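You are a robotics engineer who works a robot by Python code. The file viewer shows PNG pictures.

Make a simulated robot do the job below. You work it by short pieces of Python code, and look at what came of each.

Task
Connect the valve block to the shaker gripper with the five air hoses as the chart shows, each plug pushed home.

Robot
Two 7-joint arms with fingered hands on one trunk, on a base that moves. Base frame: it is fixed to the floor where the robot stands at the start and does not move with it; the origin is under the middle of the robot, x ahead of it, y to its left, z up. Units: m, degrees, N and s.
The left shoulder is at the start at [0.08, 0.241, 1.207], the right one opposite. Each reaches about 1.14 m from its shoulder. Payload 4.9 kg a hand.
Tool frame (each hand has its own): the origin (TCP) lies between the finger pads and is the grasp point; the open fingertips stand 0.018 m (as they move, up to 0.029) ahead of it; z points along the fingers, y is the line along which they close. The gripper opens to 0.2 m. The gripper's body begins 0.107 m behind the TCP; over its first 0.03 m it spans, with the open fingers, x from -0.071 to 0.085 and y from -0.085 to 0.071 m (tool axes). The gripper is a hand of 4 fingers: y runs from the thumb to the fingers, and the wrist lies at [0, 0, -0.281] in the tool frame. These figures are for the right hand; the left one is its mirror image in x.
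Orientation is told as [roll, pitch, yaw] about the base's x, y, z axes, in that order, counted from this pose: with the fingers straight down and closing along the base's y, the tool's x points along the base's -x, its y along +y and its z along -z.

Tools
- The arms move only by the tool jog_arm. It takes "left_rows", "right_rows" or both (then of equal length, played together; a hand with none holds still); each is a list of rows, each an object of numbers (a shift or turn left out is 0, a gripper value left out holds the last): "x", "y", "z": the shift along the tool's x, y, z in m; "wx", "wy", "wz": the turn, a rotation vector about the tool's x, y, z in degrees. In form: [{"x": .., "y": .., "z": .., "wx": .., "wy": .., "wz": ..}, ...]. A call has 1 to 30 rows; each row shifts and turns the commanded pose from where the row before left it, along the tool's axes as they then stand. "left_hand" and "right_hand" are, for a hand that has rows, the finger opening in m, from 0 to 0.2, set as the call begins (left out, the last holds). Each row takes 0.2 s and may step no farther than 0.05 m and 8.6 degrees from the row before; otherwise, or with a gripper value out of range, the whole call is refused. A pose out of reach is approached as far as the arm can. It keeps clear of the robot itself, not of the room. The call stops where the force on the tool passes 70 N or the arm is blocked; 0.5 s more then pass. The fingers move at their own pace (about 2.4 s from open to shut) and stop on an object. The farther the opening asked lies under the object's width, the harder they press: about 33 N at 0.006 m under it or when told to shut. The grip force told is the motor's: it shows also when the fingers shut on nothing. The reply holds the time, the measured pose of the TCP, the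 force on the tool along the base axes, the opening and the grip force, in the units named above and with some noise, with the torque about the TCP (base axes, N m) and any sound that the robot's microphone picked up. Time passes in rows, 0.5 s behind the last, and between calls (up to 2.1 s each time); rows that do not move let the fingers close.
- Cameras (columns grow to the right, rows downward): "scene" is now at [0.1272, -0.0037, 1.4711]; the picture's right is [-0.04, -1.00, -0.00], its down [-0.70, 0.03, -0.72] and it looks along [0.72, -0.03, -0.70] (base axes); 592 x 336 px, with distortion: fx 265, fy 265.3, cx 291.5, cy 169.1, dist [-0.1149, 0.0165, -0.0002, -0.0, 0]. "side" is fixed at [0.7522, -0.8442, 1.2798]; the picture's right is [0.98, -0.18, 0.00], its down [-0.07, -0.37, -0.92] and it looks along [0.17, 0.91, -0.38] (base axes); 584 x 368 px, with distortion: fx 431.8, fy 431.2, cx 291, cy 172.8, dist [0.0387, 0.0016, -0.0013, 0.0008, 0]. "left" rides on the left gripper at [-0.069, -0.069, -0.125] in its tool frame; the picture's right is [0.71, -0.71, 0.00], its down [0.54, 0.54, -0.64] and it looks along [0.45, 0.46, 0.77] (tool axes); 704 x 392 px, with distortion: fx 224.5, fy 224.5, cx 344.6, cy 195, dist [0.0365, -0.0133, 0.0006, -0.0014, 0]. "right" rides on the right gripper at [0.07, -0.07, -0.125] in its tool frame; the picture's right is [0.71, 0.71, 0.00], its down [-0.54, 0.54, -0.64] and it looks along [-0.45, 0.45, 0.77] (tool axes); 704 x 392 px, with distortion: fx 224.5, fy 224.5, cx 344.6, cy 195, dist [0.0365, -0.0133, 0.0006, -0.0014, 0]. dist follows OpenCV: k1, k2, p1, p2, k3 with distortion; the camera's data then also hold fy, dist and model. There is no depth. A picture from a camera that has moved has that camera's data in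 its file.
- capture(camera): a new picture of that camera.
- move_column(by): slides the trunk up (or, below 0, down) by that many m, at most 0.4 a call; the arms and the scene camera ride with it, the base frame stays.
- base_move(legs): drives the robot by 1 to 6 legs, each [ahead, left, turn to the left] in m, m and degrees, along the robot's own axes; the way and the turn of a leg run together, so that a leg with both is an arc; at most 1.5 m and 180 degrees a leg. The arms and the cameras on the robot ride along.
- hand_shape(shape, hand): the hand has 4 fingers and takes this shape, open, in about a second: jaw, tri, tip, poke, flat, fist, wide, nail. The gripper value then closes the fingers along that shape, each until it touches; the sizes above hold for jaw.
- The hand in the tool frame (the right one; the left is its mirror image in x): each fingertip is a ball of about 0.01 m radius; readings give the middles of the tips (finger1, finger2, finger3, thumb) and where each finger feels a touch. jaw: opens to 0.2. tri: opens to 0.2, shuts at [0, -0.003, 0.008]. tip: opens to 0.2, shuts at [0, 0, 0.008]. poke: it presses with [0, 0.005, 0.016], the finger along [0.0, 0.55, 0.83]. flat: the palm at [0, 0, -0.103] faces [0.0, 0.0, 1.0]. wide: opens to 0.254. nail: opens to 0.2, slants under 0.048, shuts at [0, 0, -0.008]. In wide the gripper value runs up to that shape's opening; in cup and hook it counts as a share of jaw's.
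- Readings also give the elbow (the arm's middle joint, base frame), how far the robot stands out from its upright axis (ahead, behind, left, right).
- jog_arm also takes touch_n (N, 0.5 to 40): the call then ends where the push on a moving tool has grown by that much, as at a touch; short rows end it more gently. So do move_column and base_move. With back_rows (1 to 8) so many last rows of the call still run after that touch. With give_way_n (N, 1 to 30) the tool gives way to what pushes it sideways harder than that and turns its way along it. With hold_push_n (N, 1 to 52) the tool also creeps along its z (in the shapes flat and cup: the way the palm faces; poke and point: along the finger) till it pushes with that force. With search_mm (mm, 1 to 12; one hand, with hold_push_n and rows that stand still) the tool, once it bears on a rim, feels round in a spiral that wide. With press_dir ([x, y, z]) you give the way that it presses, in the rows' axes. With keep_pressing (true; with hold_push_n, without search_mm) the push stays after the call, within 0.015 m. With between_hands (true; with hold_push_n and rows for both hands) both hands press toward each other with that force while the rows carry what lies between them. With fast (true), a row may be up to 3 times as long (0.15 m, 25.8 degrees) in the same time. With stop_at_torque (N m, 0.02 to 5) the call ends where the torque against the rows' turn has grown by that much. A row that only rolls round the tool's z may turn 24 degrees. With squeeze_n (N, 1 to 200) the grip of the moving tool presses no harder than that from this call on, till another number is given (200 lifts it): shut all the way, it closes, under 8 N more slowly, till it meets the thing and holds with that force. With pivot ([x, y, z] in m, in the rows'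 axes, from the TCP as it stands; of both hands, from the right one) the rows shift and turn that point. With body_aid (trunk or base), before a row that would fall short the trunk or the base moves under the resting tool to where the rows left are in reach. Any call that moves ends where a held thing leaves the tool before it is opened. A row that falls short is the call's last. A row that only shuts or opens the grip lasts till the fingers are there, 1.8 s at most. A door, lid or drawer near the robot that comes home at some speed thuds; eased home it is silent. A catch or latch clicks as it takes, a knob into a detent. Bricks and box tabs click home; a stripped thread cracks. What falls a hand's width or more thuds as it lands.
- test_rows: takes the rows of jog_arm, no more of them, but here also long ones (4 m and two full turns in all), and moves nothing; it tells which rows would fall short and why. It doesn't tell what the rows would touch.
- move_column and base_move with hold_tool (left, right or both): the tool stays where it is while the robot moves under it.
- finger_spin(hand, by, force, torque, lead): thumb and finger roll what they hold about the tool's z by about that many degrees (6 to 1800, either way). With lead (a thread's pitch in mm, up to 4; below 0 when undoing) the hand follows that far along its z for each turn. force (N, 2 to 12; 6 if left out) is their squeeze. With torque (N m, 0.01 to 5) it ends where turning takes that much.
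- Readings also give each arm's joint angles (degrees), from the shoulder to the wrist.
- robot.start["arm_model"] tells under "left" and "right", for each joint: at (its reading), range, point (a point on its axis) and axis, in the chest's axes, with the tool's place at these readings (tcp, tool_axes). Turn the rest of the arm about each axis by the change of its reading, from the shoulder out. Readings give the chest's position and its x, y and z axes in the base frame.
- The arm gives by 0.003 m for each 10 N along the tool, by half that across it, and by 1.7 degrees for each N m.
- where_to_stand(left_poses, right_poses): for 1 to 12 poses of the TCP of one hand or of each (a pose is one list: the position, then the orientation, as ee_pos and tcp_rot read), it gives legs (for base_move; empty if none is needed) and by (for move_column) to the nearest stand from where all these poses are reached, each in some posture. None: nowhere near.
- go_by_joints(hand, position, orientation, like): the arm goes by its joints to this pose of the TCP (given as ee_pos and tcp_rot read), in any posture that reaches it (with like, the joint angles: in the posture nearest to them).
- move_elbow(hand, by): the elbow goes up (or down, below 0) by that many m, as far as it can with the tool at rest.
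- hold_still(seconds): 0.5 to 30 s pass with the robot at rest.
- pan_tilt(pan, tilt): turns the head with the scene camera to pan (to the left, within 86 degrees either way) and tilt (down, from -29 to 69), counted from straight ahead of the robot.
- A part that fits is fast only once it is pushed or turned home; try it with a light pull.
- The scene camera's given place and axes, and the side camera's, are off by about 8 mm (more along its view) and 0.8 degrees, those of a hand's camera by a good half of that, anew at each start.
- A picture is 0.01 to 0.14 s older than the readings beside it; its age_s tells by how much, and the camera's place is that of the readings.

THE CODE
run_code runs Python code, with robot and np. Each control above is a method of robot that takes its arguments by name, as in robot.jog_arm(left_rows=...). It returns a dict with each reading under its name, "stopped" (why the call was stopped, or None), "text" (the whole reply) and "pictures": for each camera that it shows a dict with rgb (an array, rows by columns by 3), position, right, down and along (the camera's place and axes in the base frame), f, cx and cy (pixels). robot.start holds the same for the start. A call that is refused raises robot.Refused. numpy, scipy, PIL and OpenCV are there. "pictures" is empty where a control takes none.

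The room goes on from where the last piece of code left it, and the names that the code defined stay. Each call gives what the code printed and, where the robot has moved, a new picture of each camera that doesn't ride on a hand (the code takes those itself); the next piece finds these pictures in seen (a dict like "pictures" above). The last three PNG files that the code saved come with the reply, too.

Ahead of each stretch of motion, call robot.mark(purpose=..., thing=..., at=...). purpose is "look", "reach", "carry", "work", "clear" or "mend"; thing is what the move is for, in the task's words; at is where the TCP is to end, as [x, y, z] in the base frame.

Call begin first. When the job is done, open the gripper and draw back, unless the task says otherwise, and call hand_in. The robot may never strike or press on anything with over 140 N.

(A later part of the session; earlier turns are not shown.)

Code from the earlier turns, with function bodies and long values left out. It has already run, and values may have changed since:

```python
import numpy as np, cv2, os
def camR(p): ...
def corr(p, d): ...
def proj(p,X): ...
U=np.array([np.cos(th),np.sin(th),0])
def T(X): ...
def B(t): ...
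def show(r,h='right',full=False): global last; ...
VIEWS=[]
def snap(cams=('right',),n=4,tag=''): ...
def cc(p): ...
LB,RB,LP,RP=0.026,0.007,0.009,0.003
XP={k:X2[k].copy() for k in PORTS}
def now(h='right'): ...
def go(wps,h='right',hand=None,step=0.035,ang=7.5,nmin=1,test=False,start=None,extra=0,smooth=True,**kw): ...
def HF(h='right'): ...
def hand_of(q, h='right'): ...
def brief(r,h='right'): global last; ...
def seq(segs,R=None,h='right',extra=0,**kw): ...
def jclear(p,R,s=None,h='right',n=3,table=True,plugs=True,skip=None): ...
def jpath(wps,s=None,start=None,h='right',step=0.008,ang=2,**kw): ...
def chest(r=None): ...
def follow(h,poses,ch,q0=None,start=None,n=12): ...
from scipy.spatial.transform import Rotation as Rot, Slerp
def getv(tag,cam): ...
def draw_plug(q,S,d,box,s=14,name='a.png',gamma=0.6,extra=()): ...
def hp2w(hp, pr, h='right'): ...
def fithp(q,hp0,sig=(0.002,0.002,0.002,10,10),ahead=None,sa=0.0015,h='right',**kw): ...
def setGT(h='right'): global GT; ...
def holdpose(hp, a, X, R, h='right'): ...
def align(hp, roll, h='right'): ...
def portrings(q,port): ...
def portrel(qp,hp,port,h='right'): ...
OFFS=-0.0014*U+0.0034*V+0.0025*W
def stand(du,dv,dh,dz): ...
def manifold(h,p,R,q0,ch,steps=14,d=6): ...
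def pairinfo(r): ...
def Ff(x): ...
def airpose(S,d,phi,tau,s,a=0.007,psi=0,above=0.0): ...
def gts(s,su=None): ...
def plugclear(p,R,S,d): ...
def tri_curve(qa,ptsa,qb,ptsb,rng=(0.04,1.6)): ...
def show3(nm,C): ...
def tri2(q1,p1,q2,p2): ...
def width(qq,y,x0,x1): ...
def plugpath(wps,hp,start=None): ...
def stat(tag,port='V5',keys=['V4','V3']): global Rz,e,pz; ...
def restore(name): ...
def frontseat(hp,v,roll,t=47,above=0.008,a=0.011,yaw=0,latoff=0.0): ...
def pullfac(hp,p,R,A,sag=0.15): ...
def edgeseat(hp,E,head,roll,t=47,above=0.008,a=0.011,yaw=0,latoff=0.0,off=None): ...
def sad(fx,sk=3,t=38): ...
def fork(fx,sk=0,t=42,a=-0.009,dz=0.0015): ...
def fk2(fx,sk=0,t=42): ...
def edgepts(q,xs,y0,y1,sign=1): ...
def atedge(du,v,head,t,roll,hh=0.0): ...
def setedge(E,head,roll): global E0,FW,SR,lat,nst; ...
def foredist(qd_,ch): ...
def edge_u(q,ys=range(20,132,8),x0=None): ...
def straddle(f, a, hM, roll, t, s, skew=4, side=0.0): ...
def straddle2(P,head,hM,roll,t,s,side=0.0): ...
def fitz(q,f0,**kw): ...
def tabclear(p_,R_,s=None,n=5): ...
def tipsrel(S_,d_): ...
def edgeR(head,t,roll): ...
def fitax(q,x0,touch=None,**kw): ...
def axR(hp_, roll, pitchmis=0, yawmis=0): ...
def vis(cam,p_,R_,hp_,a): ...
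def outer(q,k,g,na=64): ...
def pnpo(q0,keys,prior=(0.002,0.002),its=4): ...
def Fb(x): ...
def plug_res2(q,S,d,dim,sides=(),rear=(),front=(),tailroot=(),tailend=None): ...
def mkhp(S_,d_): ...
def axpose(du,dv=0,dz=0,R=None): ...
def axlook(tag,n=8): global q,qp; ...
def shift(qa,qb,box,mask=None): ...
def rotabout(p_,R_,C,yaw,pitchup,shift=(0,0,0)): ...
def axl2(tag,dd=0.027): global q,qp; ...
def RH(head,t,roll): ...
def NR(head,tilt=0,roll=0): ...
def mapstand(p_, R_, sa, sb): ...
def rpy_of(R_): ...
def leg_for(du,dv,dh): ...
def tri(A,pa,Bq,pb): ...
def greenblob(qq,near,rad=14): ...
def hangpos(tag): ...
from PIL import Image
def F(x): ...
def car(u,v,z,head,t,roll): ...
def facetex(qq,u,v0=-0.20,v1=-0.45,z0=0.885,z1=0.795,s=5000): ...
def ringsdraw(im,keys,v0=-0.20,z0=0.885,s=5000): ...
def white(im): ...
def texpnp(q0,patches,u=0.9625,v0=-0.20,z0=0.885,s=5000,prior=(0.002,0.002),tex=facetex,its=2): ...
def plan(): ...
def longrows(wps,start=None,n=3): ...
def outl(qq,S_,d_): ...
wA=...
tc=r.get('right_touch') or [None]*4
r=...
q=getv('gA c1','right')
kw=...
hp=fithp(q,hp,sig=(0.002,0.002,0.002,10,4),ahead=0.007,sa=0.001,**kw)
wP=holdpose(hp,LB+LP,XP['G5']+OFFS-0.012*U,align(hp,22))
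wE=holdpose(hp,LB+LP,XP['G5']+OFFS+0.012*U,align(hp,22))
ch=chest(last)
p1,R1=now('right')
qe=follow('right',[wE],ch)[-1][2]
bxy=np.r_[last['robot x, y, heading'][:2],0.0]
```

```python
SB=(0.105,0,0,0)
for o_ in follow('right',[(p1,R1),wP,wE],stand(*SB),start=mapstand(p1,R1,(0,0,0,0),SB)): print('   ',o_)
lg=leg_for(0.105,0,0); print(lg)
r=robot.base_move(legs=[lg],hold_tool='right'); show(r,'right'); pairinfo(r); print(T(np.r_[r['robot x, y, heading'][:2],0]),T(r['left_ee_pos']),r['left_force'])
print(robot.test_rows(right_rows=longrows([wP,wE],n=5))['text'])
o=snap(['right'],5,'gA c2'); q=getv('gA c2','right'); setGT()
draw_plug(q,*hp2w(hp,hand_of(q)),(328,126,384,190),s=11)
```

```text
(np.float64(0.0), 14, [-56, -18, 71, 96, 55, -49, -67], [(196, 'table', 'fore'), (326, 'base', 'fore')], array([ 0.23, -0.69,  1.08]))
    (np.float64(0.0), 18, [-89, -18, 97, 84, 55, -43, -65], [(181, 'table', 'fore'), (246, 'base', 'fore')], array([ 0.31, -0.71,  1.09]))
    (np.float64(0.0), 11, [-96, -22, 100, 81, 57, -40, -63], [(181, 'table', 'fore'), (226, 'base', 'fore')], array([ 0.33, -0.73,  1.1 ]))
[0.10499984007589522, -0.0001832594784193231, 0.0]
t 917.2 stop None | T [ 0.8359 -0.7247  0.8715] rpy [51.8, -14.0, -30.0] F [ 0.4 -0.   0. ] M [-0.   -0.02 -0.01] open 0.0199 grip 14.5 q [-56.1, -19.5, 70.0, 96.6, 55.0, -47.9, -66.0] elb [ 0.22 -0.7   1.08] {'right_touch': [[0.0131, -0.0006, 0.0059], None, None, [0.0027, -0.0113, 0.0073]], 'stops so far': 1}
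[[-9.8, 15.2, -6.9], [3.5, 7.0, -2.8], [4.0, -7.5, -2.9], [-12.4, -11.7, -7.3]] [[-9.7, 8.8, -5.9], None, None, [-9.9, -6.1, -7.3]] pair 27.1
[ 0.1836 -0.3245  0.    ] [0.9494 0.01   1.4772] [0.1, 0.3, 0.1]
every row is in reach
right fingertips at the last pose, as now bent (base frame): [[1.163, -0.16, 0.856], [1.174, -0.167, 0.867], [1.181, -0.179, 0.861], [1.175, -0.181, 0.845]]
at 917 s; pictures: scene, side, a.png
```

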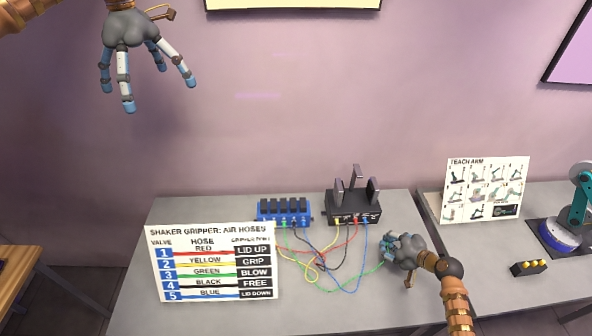

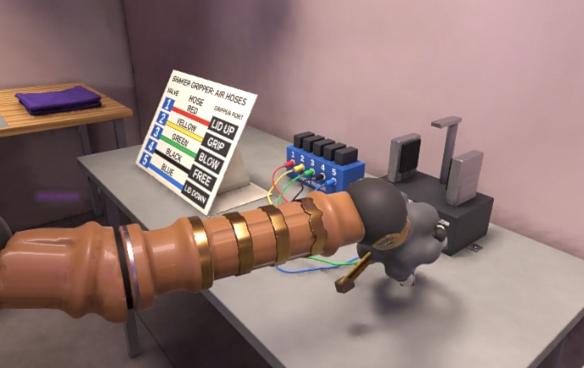

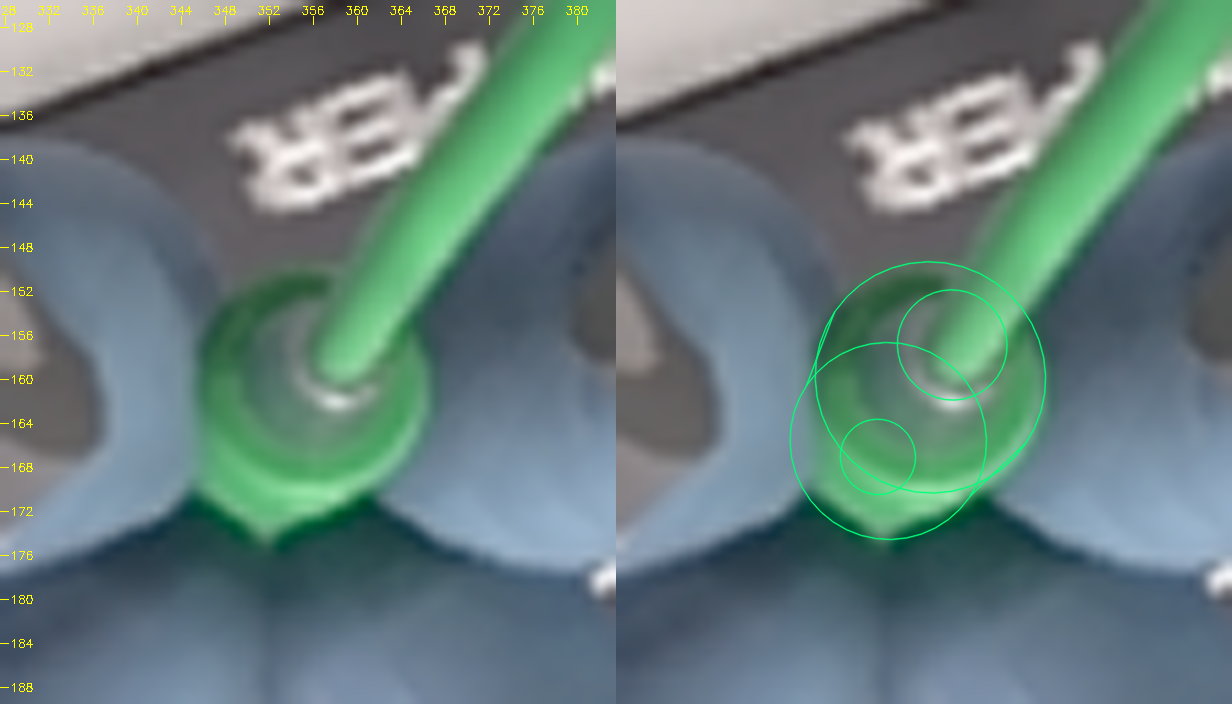

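```python
wP=holdpose(hp,LB+LP,XP['G5']+OFFS-0.013*U,align(hp,22))
r=go([wP],step=0.014,ang=4); pairinfo(r)
o=snap(['right'],6,'gA p1'); q=getv('gA p1','right'); setGT()
draw_plug(q,*hp2w(hp,hand_of(q)),(336,142,378,184),s=16,extra=portrings(q,'G5'))
GK=['G1','G2','G3','G4','G5']
def gtex(qq,u): return facetex(qq,u,v0=-0.51,v1=-0.76,z0=0.885,z1=0.795)
Image.fromarray(ringsdraw(gtex(q,0.9631),GK,v0=-0.51)).save('b.png')
for i,v_ in enumerate(VIEWS):
    if v_['cam']=='right':
        c=T(v_['position']); a=T(v_['along'])
        if 0.68<c[0]<0.9 and -0.78<c[1]<-0.52 and c[2]<0.97 and a[0]>0.85:
            px=np.array(proj(cc(v_),np.array([XP['G1'],XP['G3'],XP['G5']]))).round().astype(int).tolist()
            print(i,v_['tag'],np.round(c,3),px)
```

```text
t 919.3 stop None | T [ 0.926  -0.7119  0.8616] rpy [52.6, -14.2, -30.5] F [-0.7  0.4 -0.1] M [ 0.02 -0.03 -0.04] open 0.0193 grip 14.0 q [-89.0, -19.2, 96.3, 84.8, 54.7, -42.5, -63.6] elb [ 0.3  -0.72  1.09] {'right_touch': [[0.0141, -0.0028, 0.007], None, None, [0.0027, -0.0115, 0.0064]], "right joints allow a turn about the tool's z of": [240.0, -230.0], 'stops so far': 1}
 settled [ 0.924  -0.7117  0.863 ] err [1.2 0.5 0.6] [-0.11  0.1  -0.29]
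[[-9.8, 15.2, -6.9], [3.3, 7.3, -1.2], [4.0, -7.5, -2.9], [-12.4, -11.7, -7.3]] [[-12.0, 8.0, -7.0], None, None, [-10.0, -6.2, -6.4]] pair 27.1
260 kB G2 a [ 0.759 -0.609  0.852] [[377, 147], [300, 190], [215, 238]]
261 kB G2 b [ 0.777 -0.609  0.849] [[387, 145], [302, 192], [210, 244]]
262 kB G2 c [ 0.779 -0.607  0.85 ] [[386, 144], [301, 192], [208, 244]]
263 kB G2 d [ 0.785 -0.608  0.851] [[389, 141], [301, 190], [203, 244]]
264 kB G2 e [ 0.783 -0.607  0.851] [[387, 142], [300, 190], [204, 243]]
267 G2 done [ 0.74  -0.627  0.886] [[375, 110], [304, 149], [228, 189]]
340 red G3 a [ 0.766 -0.649  0.864] [[418, 137], [342, 179], [259, 225]]
341 red G3 b [ 0.774 -0.637  0.855] [[433, 119], [350, 167], [266, 215]]
342 red G3 c [ 0.778 -0.635  0.855] [[435, 119], [349, 168], [263, 217]]
343 red G3 d [ 0.782 -0.636  0.859] [[434, 112], [346, 163], [259, 213]]
344 red G3 e [ 0.785 -0.636  0.858] [[436, 112], [347, 164], [258, 215]]
345 red G3 f [ 0.787 -0.637  0.859] [[438, 109], [348, 161], [258, 213]]
346 G3 done [ 0.745 -0.657  0.894] [[420, 82], [347, 125], [274, 166]]
355 bB seat pre [ 0.811 -0.779  0.915] [[488, -79], [417, -14], [337, 59]]
356 bB seated [ 0.813 -0.771  0.904] [[494, -64], [420, 2], [340, 77]]
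357 bB seated2 [ 0.812 -0.765  0.903] [[489, -59], [416, 9], [335, 83]]
358 bB seated3 [ 0.813 -0.765  0.902] [[492, -60], [418, 8], [337, 84]]
359 blue G4 a [ 0.767 -0.679  0.855] [[461, 102], [383, 148], [303, 194]]
360 blue G4 b [ 0.777 -0.686  0.852] [[468, 101], [388, 146], [304, 194]]
361 blue G4 c [ 0.783 -0.685  0.853] [[470, 96], [387, 143], [300, 192]]
362 blue G4 d [ 0.785 -0.686  0.853] [[473, 96], [389, 143], [301, 193]]
363 blue G4 e [ 0.788 -0.685  0.855] [[474, 93], [389, 141], [299, 192]]
364 blue G4 f [ 0.788 -0.686  0.853] [[476, 93], [390, 141], [301, 192]]
365 blue G4 g [ 0.79  -0.676  0.838] [[483, 88], [391, 140], [299, 191]]
366 blue G4 h [ 0.79  -0.677  0.838] [[483, 88], [392, 139], [300, 190]]
367 blue G4 i [ 0.794 -0.668  0.825] [[492, 85], [393, 137], [298, 187]]
368 G4 done [ 0.754 -0.691  0.868] [[469, 33], [383, 80], [301, 123]]
457 kA seat pre [ 0.796 -0.753  0.949] [[641, -53], [519, -4], [404, 48]]
488 kA fork0 [ 0.783 -0.67   0.863] [[715, 178], [526, 186], [400, 191]]
489 kA fork1 [ 0.781 -0.672  0.844] [[720, 213], [530, 214], [402, 214]]
632 gA c1 [ 0.681 -0.737  0.878] [[463, 123], [406, 145], [348, 167]]
635 gA p1 [ 0.766 -0.723  0.865] [[509, 103], [428, 135], [345, 168]]
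at 919 s; pictures: scene, side, a.png, b.png
```

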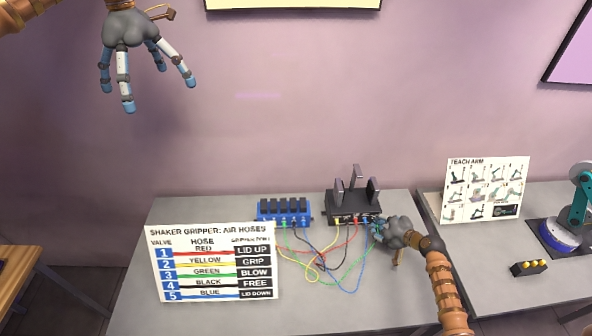

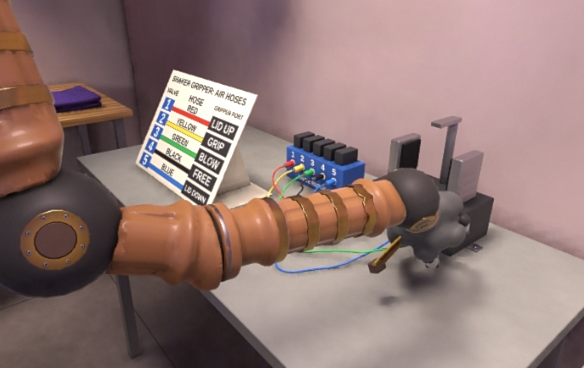

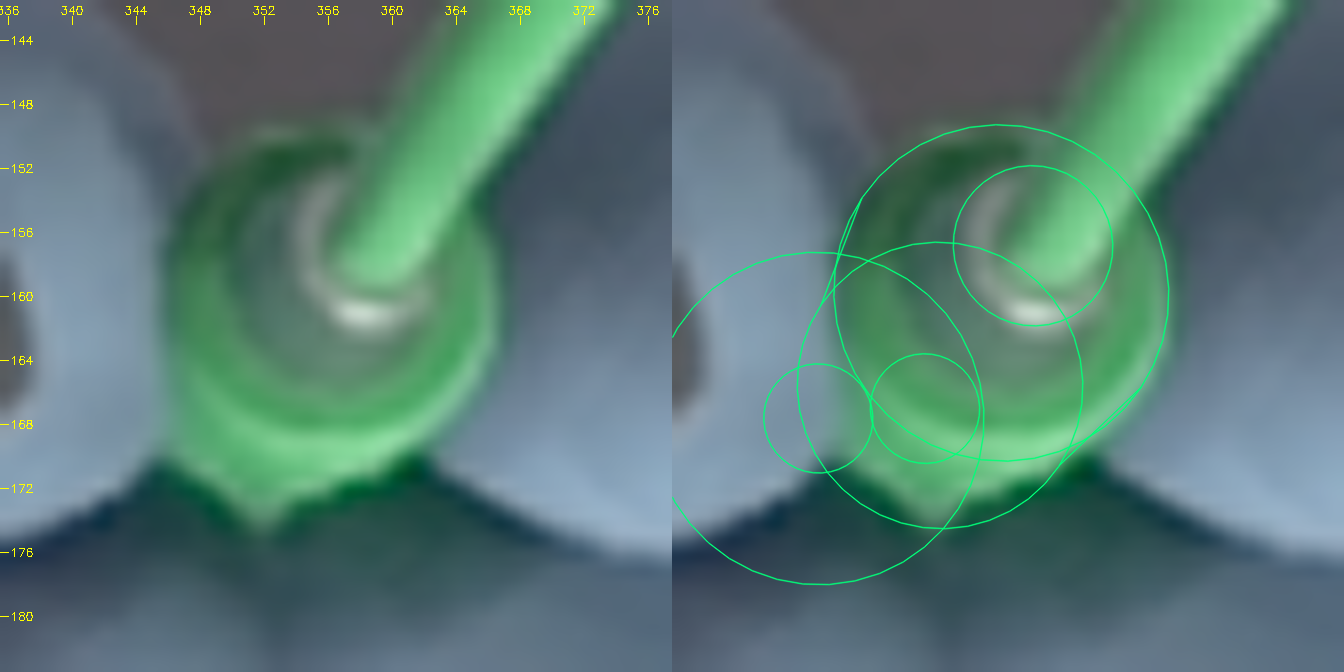

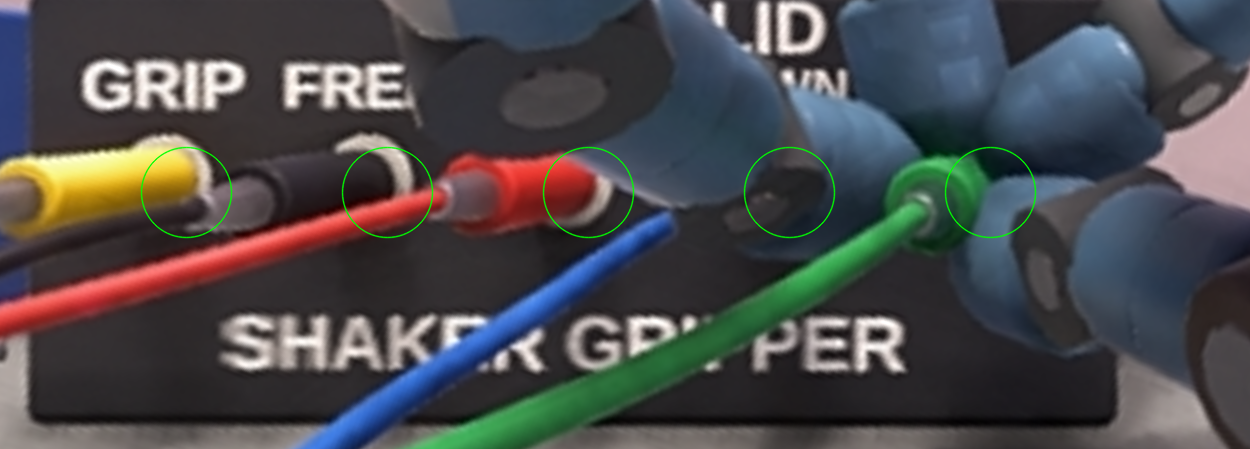

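```python
grefs={}
for i,keys in [(346,['G4','G5']),(368,['G5','G3','G2']),(267,['G3','G4','G5']),(489,['G5','G4']),(355,['G4','G5'])]:
    try: grefs[i]=pnpo(cc(VIEWS[i]),keys)
    except Exception as e: print(i,e)
Image.fromarray(np.vstack([ringsdraw(gtex(grefs[i],0.9631),GK,v0=-0.51) for i in list(grefs)[:3]])).save('a.png')
```

```text
346 operands could not be broadcast together with shapes (0,) (3,) 
{'G5': 64, 'G3': 46, 'G2': 44} shift [-2.2 -2.9 -2.5] [ 0.   -0.02 -0.31] rms 0.44 radius 9.10
{'G3': 26, 'G4': 16, 'G5': 0} shift [-2.7  7.   6.4] [-0.01  0.04 -0.09] rms 1.03 radius 9.22
{'G5': 37, 'G4': 0} shift [-3.3 -2.  -1.9] [ 0.01 -0.01 -0.  ] rms 0.31 radius 9.10
{'G4': 64, 'G5': 50} shift [-0.4 -4.4 -2.5] [-0.02 -0.01 -0.03] rms 0.52 radius 9.13
at 919 s; pictures: a.png
```

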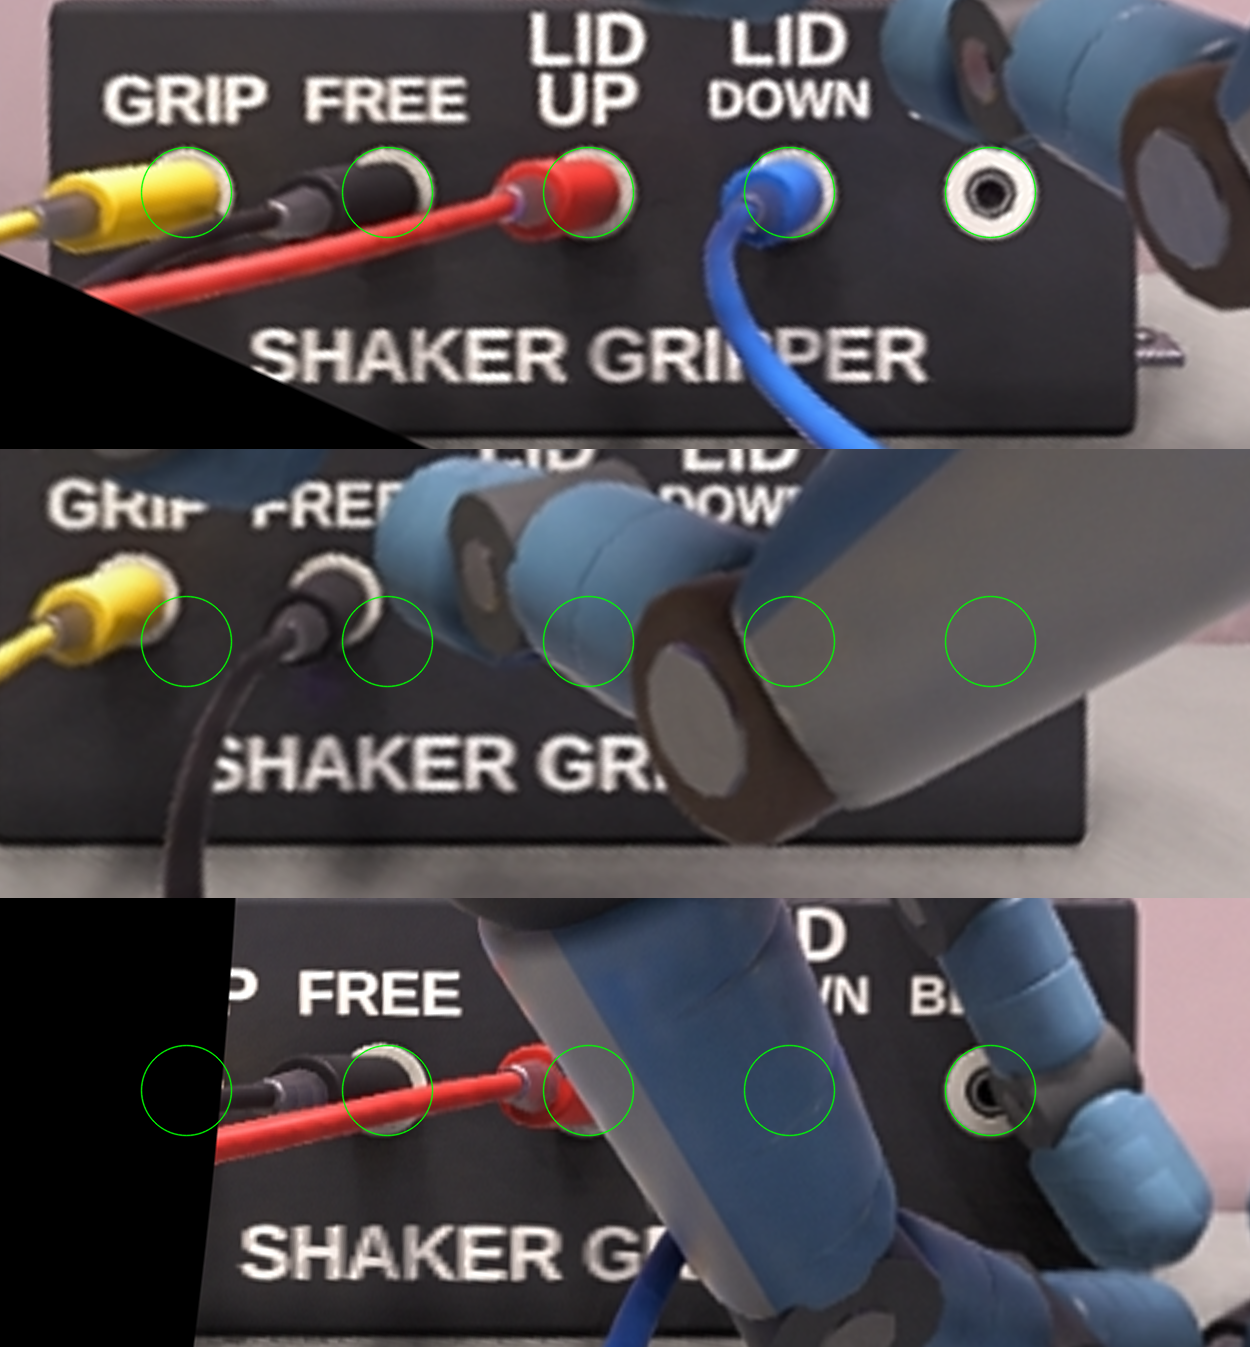

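```python
REFG=white(gtex(grefs[368],0.9631))
PG5=[(REFG,(822,322,936,390)),(REFG,(100,70,270,128)),(REFG,(302,72,424,128)),(REFG,(752,12,852,70)),(REFG,(290,324,410,386))]
def gpnp(qq):
    qq2=corr(qq,np.r_[camR(qq).T@B([0,-0.003,-0.002]),0,0,0]); return texpnp(qq2,PG5,u=0.9631,v0=-0.51,tex=gtex,prior=(0.003,0.002))
qp=gpnp(q); print(np.round(T(qp['position']-q['position'])*1000,1))
kw=dict(rear=[(345.4,159.5),(347,164.5),(351,168),(356,169.2),(361.3,167.6),(365.2,163.6),(366.7,159.4),(347.6,153.4),(351.5,150.2),(355.3,149.4)],front=[(345.2,169.5),(348,172.7),(352,174.5)],tailend=(358.6,156.9))
hp=fithp(q,hp,sig=(0.002,0.002,0.002,10,4),ahead=0.007,sa=0.001,**kw)
portrel(qp,hp,'G5')
draw_plug(qp,*hp2w(hp,hand_of(qp)),(336,142,378,184),s=16,extra=portrings(qp,'G5'))
Image.fromarray(ringsdraw(gtex(qp,0.9631),GK,v0=-0.51)).save('b.png')
```

```text
patch 822 ncc 0.97 shift mm -1.55 -0.08
  patch 100 ncc 0.98 shift mm -1.39 -0.90
  patch 302 ncc 0.98 shift mm -1.37 -0.70
  patch 752 ncc 0.94 shift mm -1.23 -0.32
  patch 290 ncc 0.97 shift mm -1.58 -0.66
  patch 822 ncc 0.97 shift mm -0.07 0.15
  patch 100 ncc 0.98 shift mm 0.02 -0.10
  patch 302 ncc 0.99 shift mm 0.01 -0.04
  patch 752 ncc 0.94 shift mm 0.02 0.03
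  patch 290 ncc 0.97 shift mm 0.01 -0.04
shift [ 0.2 -1.3 -0.2] [ 0.    0.01 -0.21]
[ 0.2 -4.3 -2.2]
hp [-17.7   2.6  -3.4  -5.3 -48.9] sd [0.5 0.1 0.8 1.2 0.6] | pinch ahead of shoulder 7.1, axis below tip line 2.6 | world yaw -0.3 pitch 0.2 rms 0.38
tip rel port: depth -12.9 v -0.4 z 0.7 | yaw -0.3 pitch 0.3
at 919 s; pictures: a.png, b.png
```

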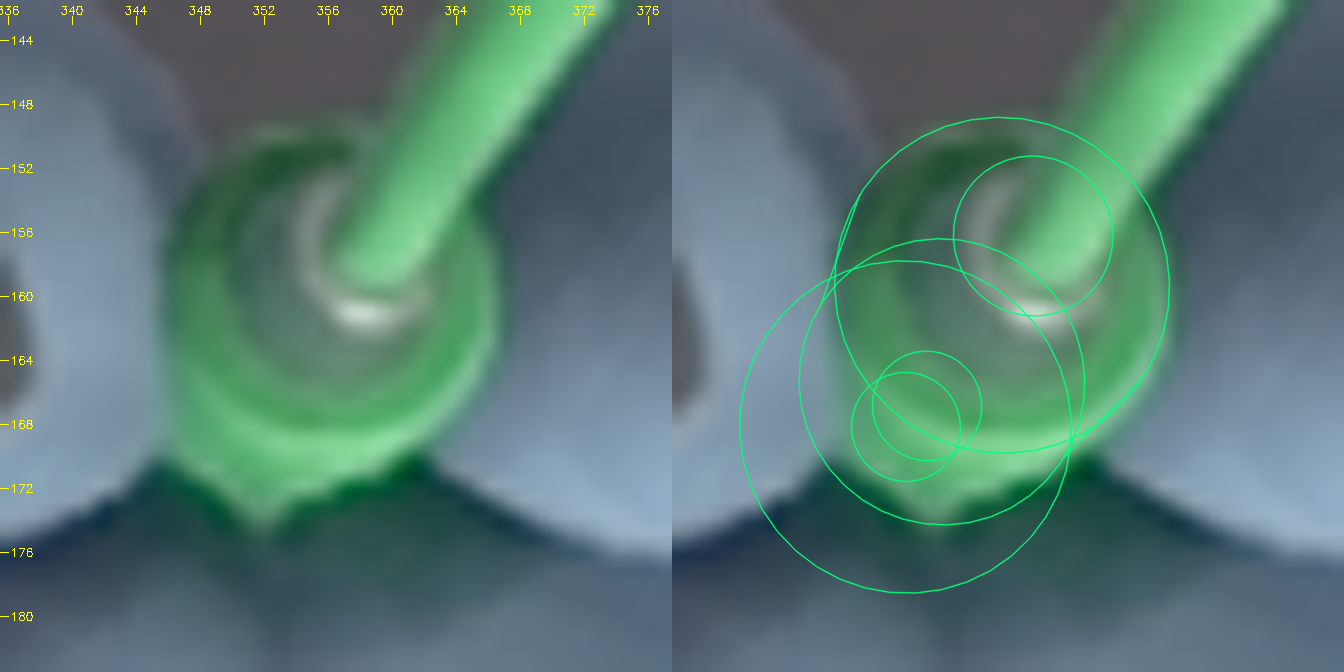

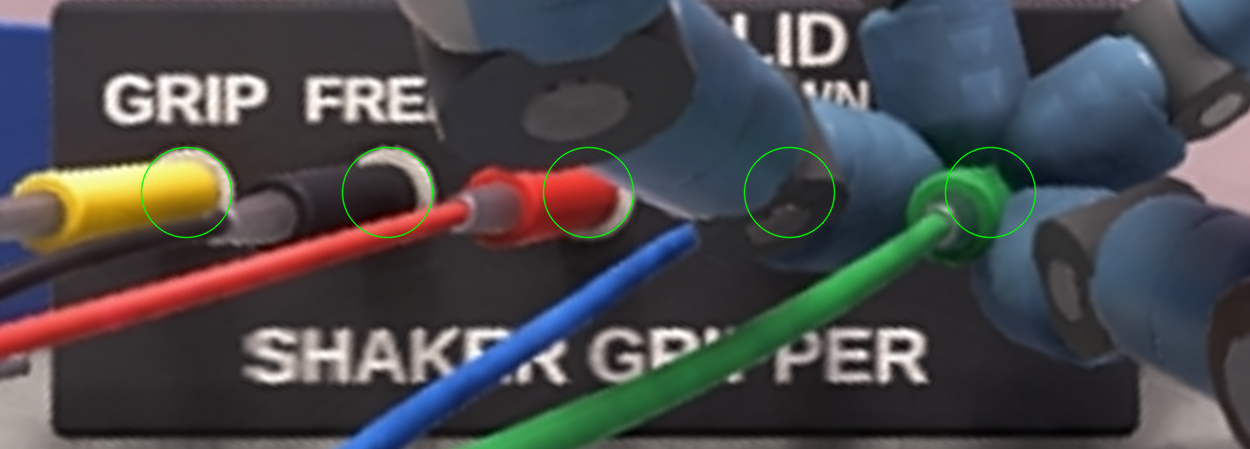

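```python
robot.mark(purpose='work',thing='second green hose plug into the BLOW port',at=(now('right')[0]+0.022*U).tolist())
r=seq([((9.5,0.4,-0.9),3)],touch_n=5); pairinfo(r)
o=snap(['right'],6,'gA p2'); q=getv('gA p2','right'); setGT()
qp=gpnp(q); e=portrel(qp,hp,'G5')
draw_plug(qp,*hp2w(hp,hand_of(qp)),(336,142,378,184),s=16,extra=portrings(qp,'G5'))
```

```text
t 920.4 T [ 0.9354 -0.712   0.8608] [52.6, -14.2, -30.5] F [-0.5  0.1 -1. ] M [-0.03  0.04 -0.02] open 0.0188 grip 14.1 stop None heard None
   touch [[14.1, -1.6, 7.1], None, None, [2.5, -12.1, 6.0]] tips [[17.7, 3.8, 6.9], [2.8, 7.5, 1.2], [-8.1, -2.5, 2.9], [0.5, -17.1, 7.3]]
   > stops so far: 1
[[-9.8, 15.2, -6.9], [3.3, 7.3, -1.2], [4.0, -7.5, -2.9], [-12.4, -11.7, -7.3]] [[-11.1, 8.8, -7.1], None, None, [-10.3, -6.8, -6.0]] pair 27.1
  patch 822 ncc 0.94 shift mm -0.76 -0.44
  patch 100 ncc 0.98 shift mm -0.70 -1.19
  patch 302 ncc 0.99 shift mm -0.68 -1.01
  patch 752 ncc 0.93 shift mm -0.48 -0.67
  patch 290 ncc 0.97 shift mm -0.90 -0.95
  patch 822 ncc 0.94 shift mm -0.04 0.12
  patch 100 ncc 0.99 shift mm 0.03 -0.08
  patch 302 ncc 0.99 shift mm 0.01 -0.03
  patch 752 ncc 0.94 shift mm 0.03 0.02
  patch 290 ncc 0.97 shift mm -0.02 -0.03
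shift [ 0.3 -0.5 -0.5] [ 0.    0.02 -0.2 ]
tip rel port: depth -3.8 v -0.4 z -1.6 | yaw -0.3 pitch 0.3
at 920 s; pictures: scene, side, a.png
```

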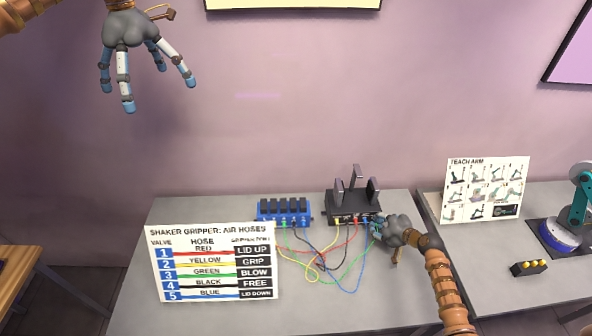

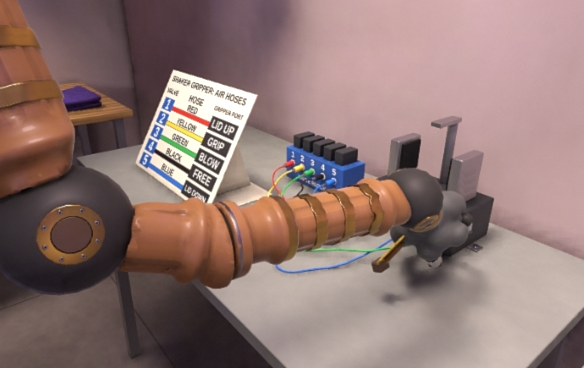

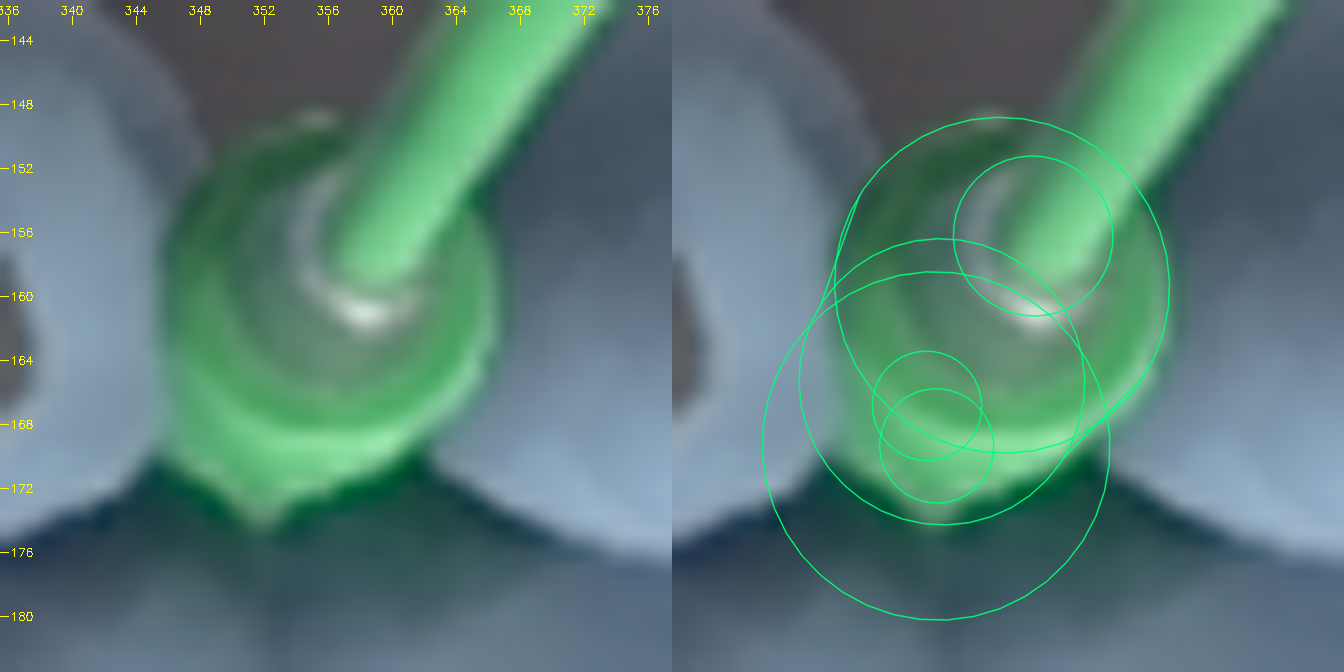

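```python
r=seq([((1.0,0.4,1.5),2),((8.5,0,0),5)],touch_n=3); pairinfo(r)
o=snap(['right'],6,'gA p3'); q=getv('gA p3','right'); setGT()
qp=gpnp(q); e=portrel(qp,hp,'G5')
draw_plug(qp,*hp2w(hp,hand_of(qp)),(336,142,378,184),s=16,extra=portrings(qp,'G5'))
```

```text
t 922.3 T [ 0.9433 -0.7114  0.8623] [52.8, -14.2, -30.4] F [-2.   1.2  0.1] M [0.   0.01 0.08] open 0.0194 grip 14.1 stop None heard None
   touch [[14.9, -1.6, 6.9], None, None, [2.7, -11.6, 6.3]] tips [[17.7, 3.8, 6.9], [2.8, 7.5, 1.2], [-8.1, -2.5, 2.9], [0.5, -17.1, 7.3]]
   > stops so far: 1
[[-9.8, 15.2, -6.9], [3.3, 7.3, -1.2], [4.0, -7.5, -2.9], [-12.4, -11.7, -7.3]] [[-11.7, 9.4, -6.9], None, None, [-10.1, -6.3, -6.3]] pair 27.1
  patch 822 ncc 0.91 shift mm -0.55 -1.00
  patch 100 ncc 0.98 shift mm -0.12 -1.48
  patch 302 ncc 0.98 shift mm -0.18 -1.33
  patch 752 ncc 0.88 shift mm -0.29 -1.06
  patch 290 ncc 0.99 shift mm -0.33 -1.44
  patch 822 ncc 0.91 shift mm -0.04 0.12
  patch 100 ncc 0.99 shift mm 0.01 -0.06
  patch 302 ncc 0.99 shift mm 0.01 -0.02
  patch 752 ncc 0.88 shift mm 0.02 0.00
  patch 290 ncc 0.99 shift mm 0.00 -0.04
shift [-0.2 -0.5 -1. ] [ 0.01  0.02 -0.15]
tip rel port: depth 4.4 v 0.6 z 0.6 | yaw -0.2 pitch 0.3
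at 922 s; pictures: scene, side, a.png
```

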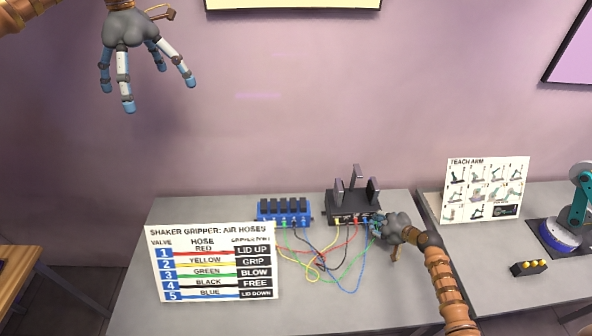

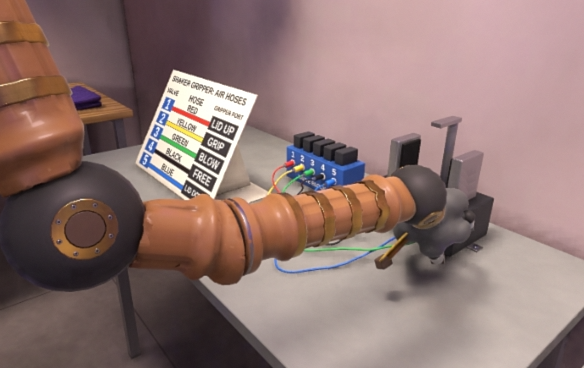

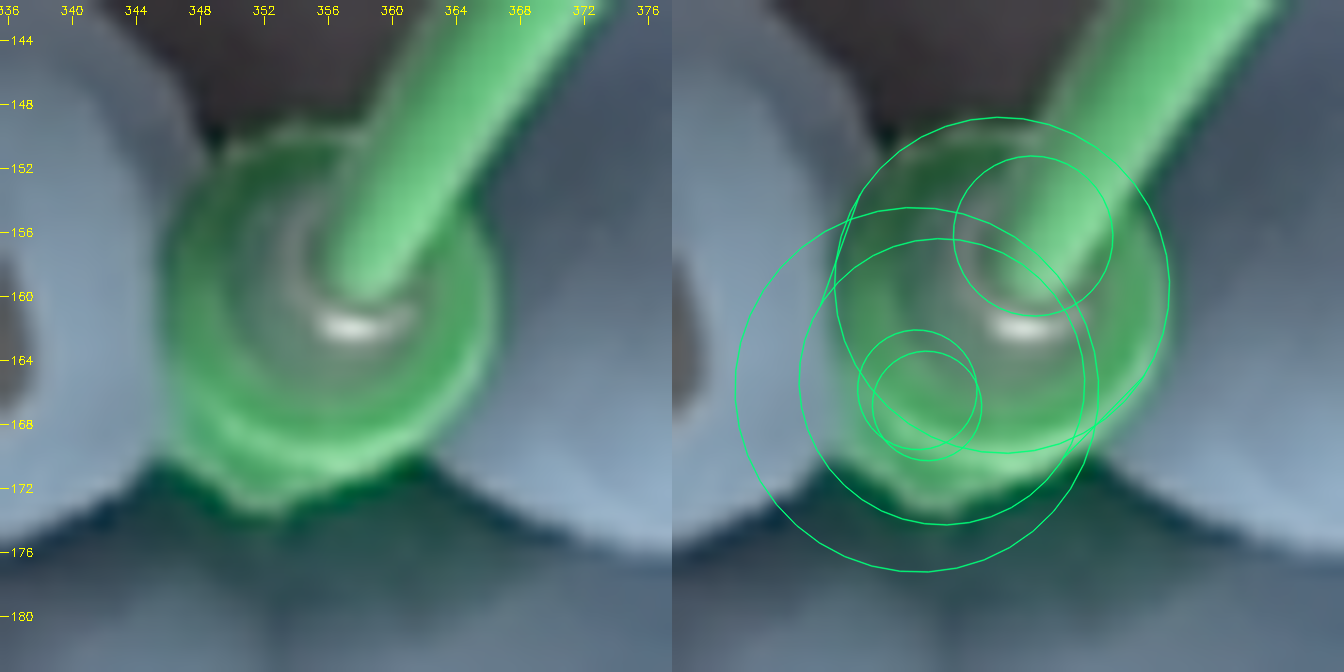

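```python
def swingpush(du,deg,dv=0,dz=0,port='G5',n=4,**kw):
    p1,R1=now('right'); pm,Rm=hand_of(qp); piv=XP[port]+(p1-pm)
    lft=R1@HF('right')@np.array([0,1,0.]); Q=Rot.from_rotvec(-lft*np.radians(deg)).as_matrix()
    pt=piv+Q@(p1-piv)+B([du,dv,dz])/1000; dT=T(pt-p1)*1000; print(np.round(dT,1),jclear(pt-(p1-pm),Q@R1,None,n=4))
    r=seq([(tuple(dT),n,tuple(T(-lft*deg)))],extra=1,**kw); pairinfo(r); return r
r=swingpush(6.5,4,dv=-0.2,dz=0,squeeze_n=26,touch_n=14)
o=snap(['right'],6,'gA p4'); q=getv('gA p4','right'); setGT()
qp=gpnp(q); e=portrel(qp,hp,'G5'); print(last['right_joint angles'])
draw_plug(qp,*hp2w(hp,hand_of(qp)),(336,142,378,184),s=16,extra=portrings(qp,'G5'))
```

```text
[ 5.5  0.3 -1.5] [(0.6, 'base', 'UR2'), (5.3, 'plugG4', 'LL1'), (22.7, 'table', 'LR0'), (40.8, 'jawR', 'UL1')]
t 923.8 T [ 0.9461 -0.711   0.8625] [56.0, -15.6, -32.5] F [-7.5  0.6  1.9] M [-0.01  0.06  0.07] open 0.0198 grip 26.6 stop None heard None
   touch [[13.2, -1.5, 5.9], None, None, [2.6, -10.5, 5.9]] tips [[17.7, 3.8, 6.9], [4.3, 8.0, 1.0], [-6.2, -3.1, 0.7], [-0.2, -15.6, 6.8]]
   > stops so far: 1
[[-9.8, 15.2, -6.9], [2.6, 8.7, -1.0], [2.2, -6.6, -0.7], [-10.9, -11.2, -6.8]] [[-10.4, 8.3, -5.9], None, None, [-9.3, -5.6, -5.9]] pair 26.4
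  patch 822 ncc 0.89 shift mm -1.23 0.58
  patch 100 ncc 0.99 shift mm -0.91 -0.04
  patch 302 ncc 0.99 shift mm -0.90 0.15
  patch 752 ncc 0.83 shift mm -0.88 0.50
  patch 290 ncc 0.87 shift mm -1.15 -0.02
  patch 822 ncc 0.88 shift mm -0.04 0.11
  patch 100 ncc 0.99 shift mm -0.01 -0.03
  patch 302 ncc 0.99 shift mm 0.02 0.01
  patch 752 ncc 0.84 shift mm 0.05 0.02
  patch 290 ncc 0.87 shift mm -0.03 -0.09
shift [-0.1 -1.   0.6] [-0.    0.02 -0.21]
tip rel port: depth 8.3 v 0.2 z 1.5 | yaw -1.4 pitch 3.8
[-93.5, -19.6, 99.0, 81.3, 58.6, -36.7, -66.8]
at 924 s; pictures: scene, side, a.png
```

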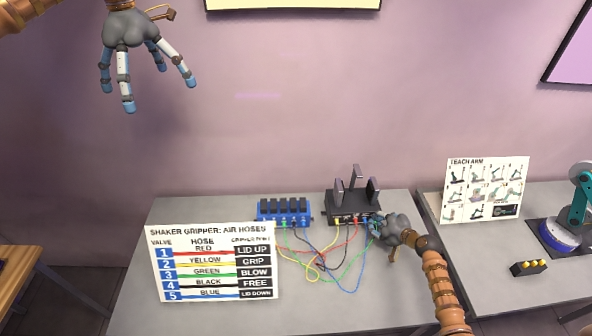

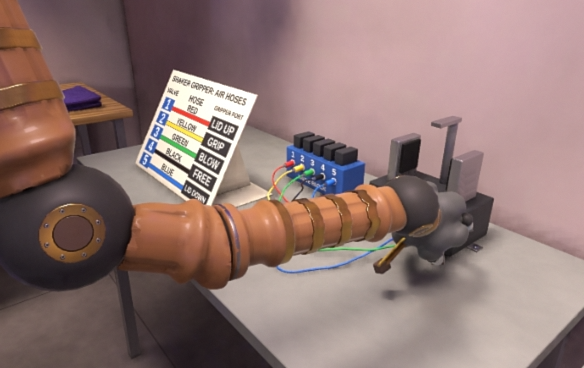

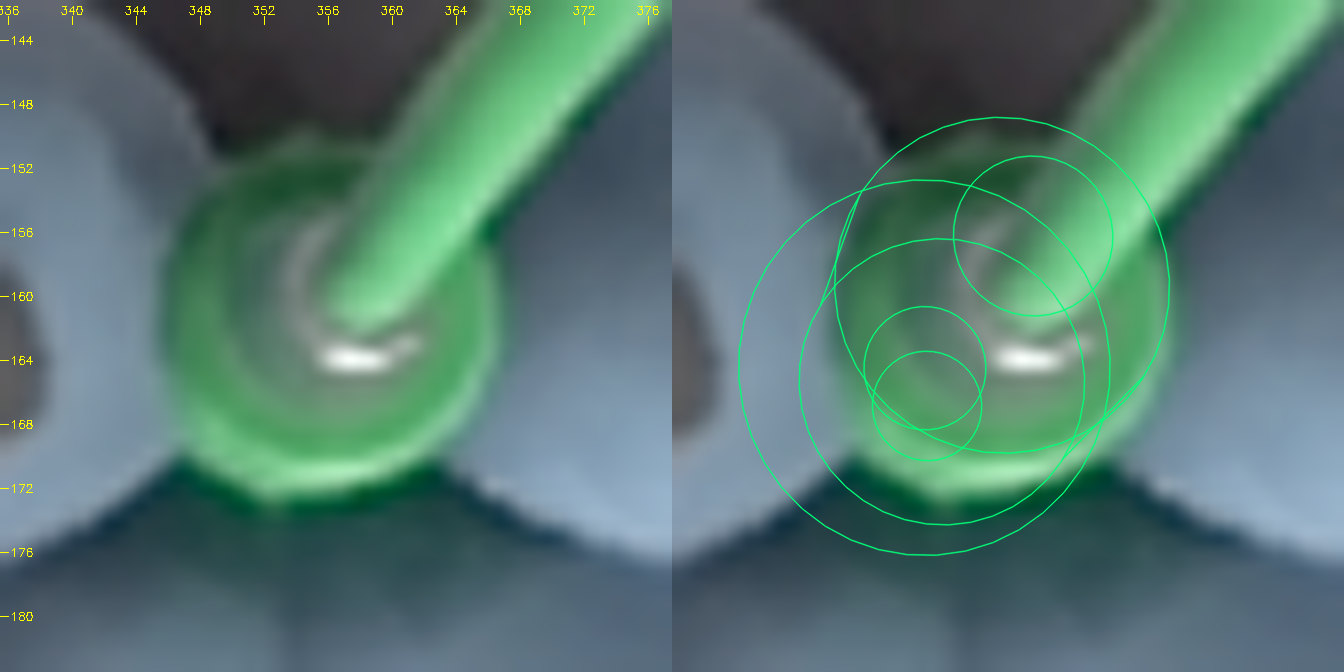

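```python
r=swingpush(3.5,2,n=3,touch_n=10)
o=snap(['right'],6,'gA p5'); q=getv('gA p5','right'); setGT()
qp=gpnp(q); e=portrel(qp,hp,'G5'); print(last['right_joint angles'])
draw_plug(qp,*hp2w(hp,hand_of(qp)),(336,142,378,184),s=16,extra=portrings(qp,'G5'))
```

```text
[ 3.   0.2 -0.6] [(3.0, 'base', 'UR2'), (4.9, 'plugG4', 'LL1'), (21.6, 'table', 'LR0'), (41.3, 'jawR', 'UL2')]
t 925.1 T [ 0.9502 -0.7104  0.8619] [58.1, -16.7, -33.6] F [-8.1  1.   1.7] M [0.03 0.08 0.08] open 0.0197 grip 26.4 stop None heard snap
   touch [[12.9, -1.7, 6.0], None, None, [3.3, -12.8, 6.1]] tips [[17.7, 3.8, 6.9], [4.3, 8.0, 1.0], [-6.2, -3.1, 0.7], [-0.2, -15.6, 6.8]]
   > stops so far: 1
[[-9.8, 15.2, -6.9], [2.6, 8.7, -1.0], [2.2, -6.6, -0.7], [-10.9, -11.2, -6.8]] [[-10.3, 7.9, -6.0], None, None, [-11.4, -6.7, -6.1]] pair 26.4
  patch 822 ncc 0.81 shift mm -1.06 -0.15
  patch 100 ncc 0.99 shift mm -0.79 -0.64
  patch 302 ncc 0.98 shift mm -0.77 -0.49
  patch 752 ncc 0.83 shift mm -0.77 -0.19
  patch 290 ncc 0.63 shift mm -1.05 -0.67
  patch 822 ncc 0.81 shift mm -0.02 0.08
  patch 100 ncc 0.99 shift mm -0.01 -0.01
  patch 302 ncc 0.99 shift mm 0.03 0.01
  patch 752 ncc 0.83 shift mm 0.05 0.02
  patch 290 ncc 0.63 shift mm -0.08 -0.11
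shift [-0.1 -0.9 -0.1] [-0.01  0.01 -0.18]
tip rel port: depth 12.4 v 0.0 z 1.8 | yaw -2.1 pitch 5.9
[-93.3, -19.1, 98.7, 80.3, 61.0, -34.1, -69.8]
at 925 s; pictures: scene, side, a.png
```

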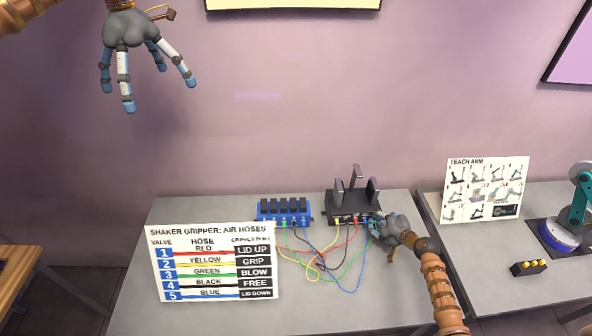

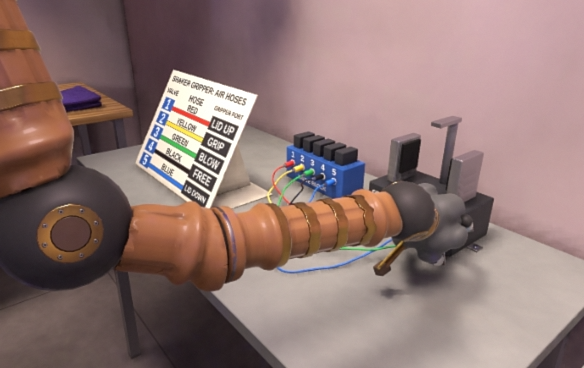

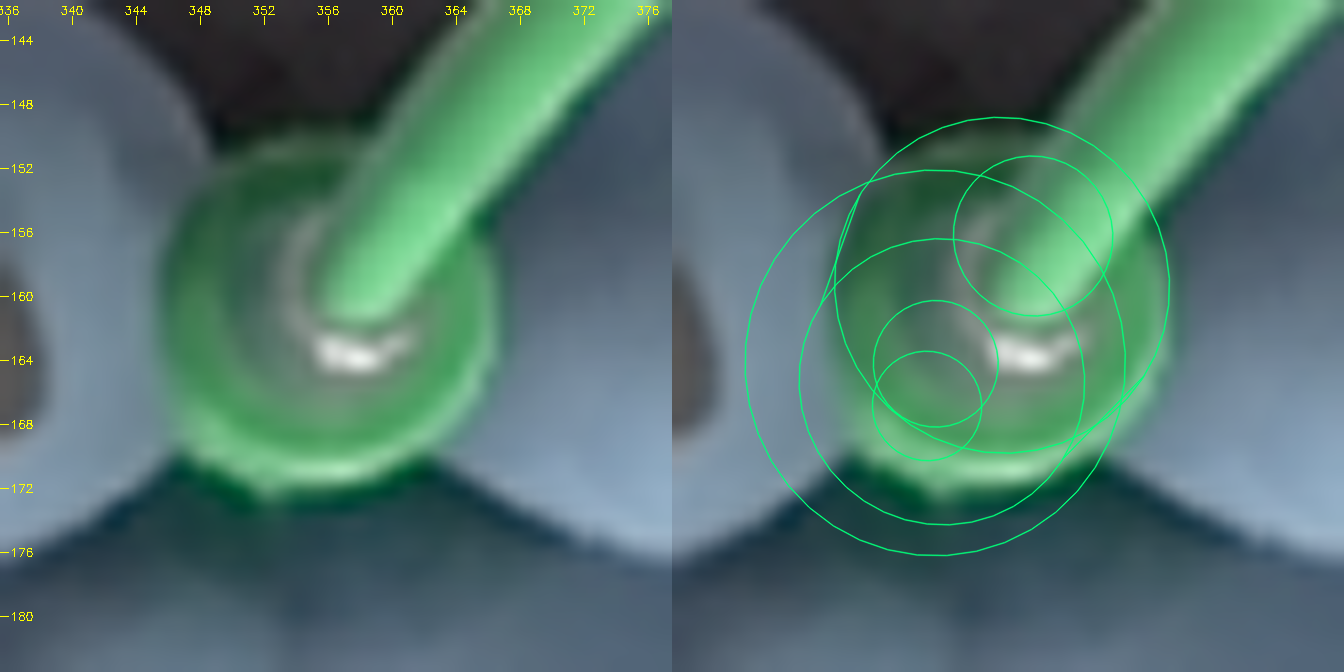

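```python
r=seq([((-5.5,0,0.4),3)],extra=3); pairinfo(r)
```

```text
t 926.8 T [ 0.9492 -0.7094  0.8616] [58.3, -16.8, -34.1] F [ 5.3 -0.9  0.4] M [-0.02 -0.02 -0.08] open 0.0197 grip 25.7 stop None heard None
   touch [[13.0, -0.8, 6.2], None, None, [2.8, -11.7, 6.1]] tips [[17.7, 3.8, 6.9], [4.3, 8.0, 1.0], [-6.2, -3.1, 0.7], [-0.2, -15.6, 6.8]]
   > stops so far: 1
[[-9.8, 15.2, -6.9], [2.6, 8.7, -1.0], [2.2, -6.6, -0.7], [-10.9, -11.2, -6.8]] [[-9.8, 8.6, -6.2], None, None, [-10.3, -6.3, -6.1]] pair 26.4
at 927 s; pictures: scene, side
```

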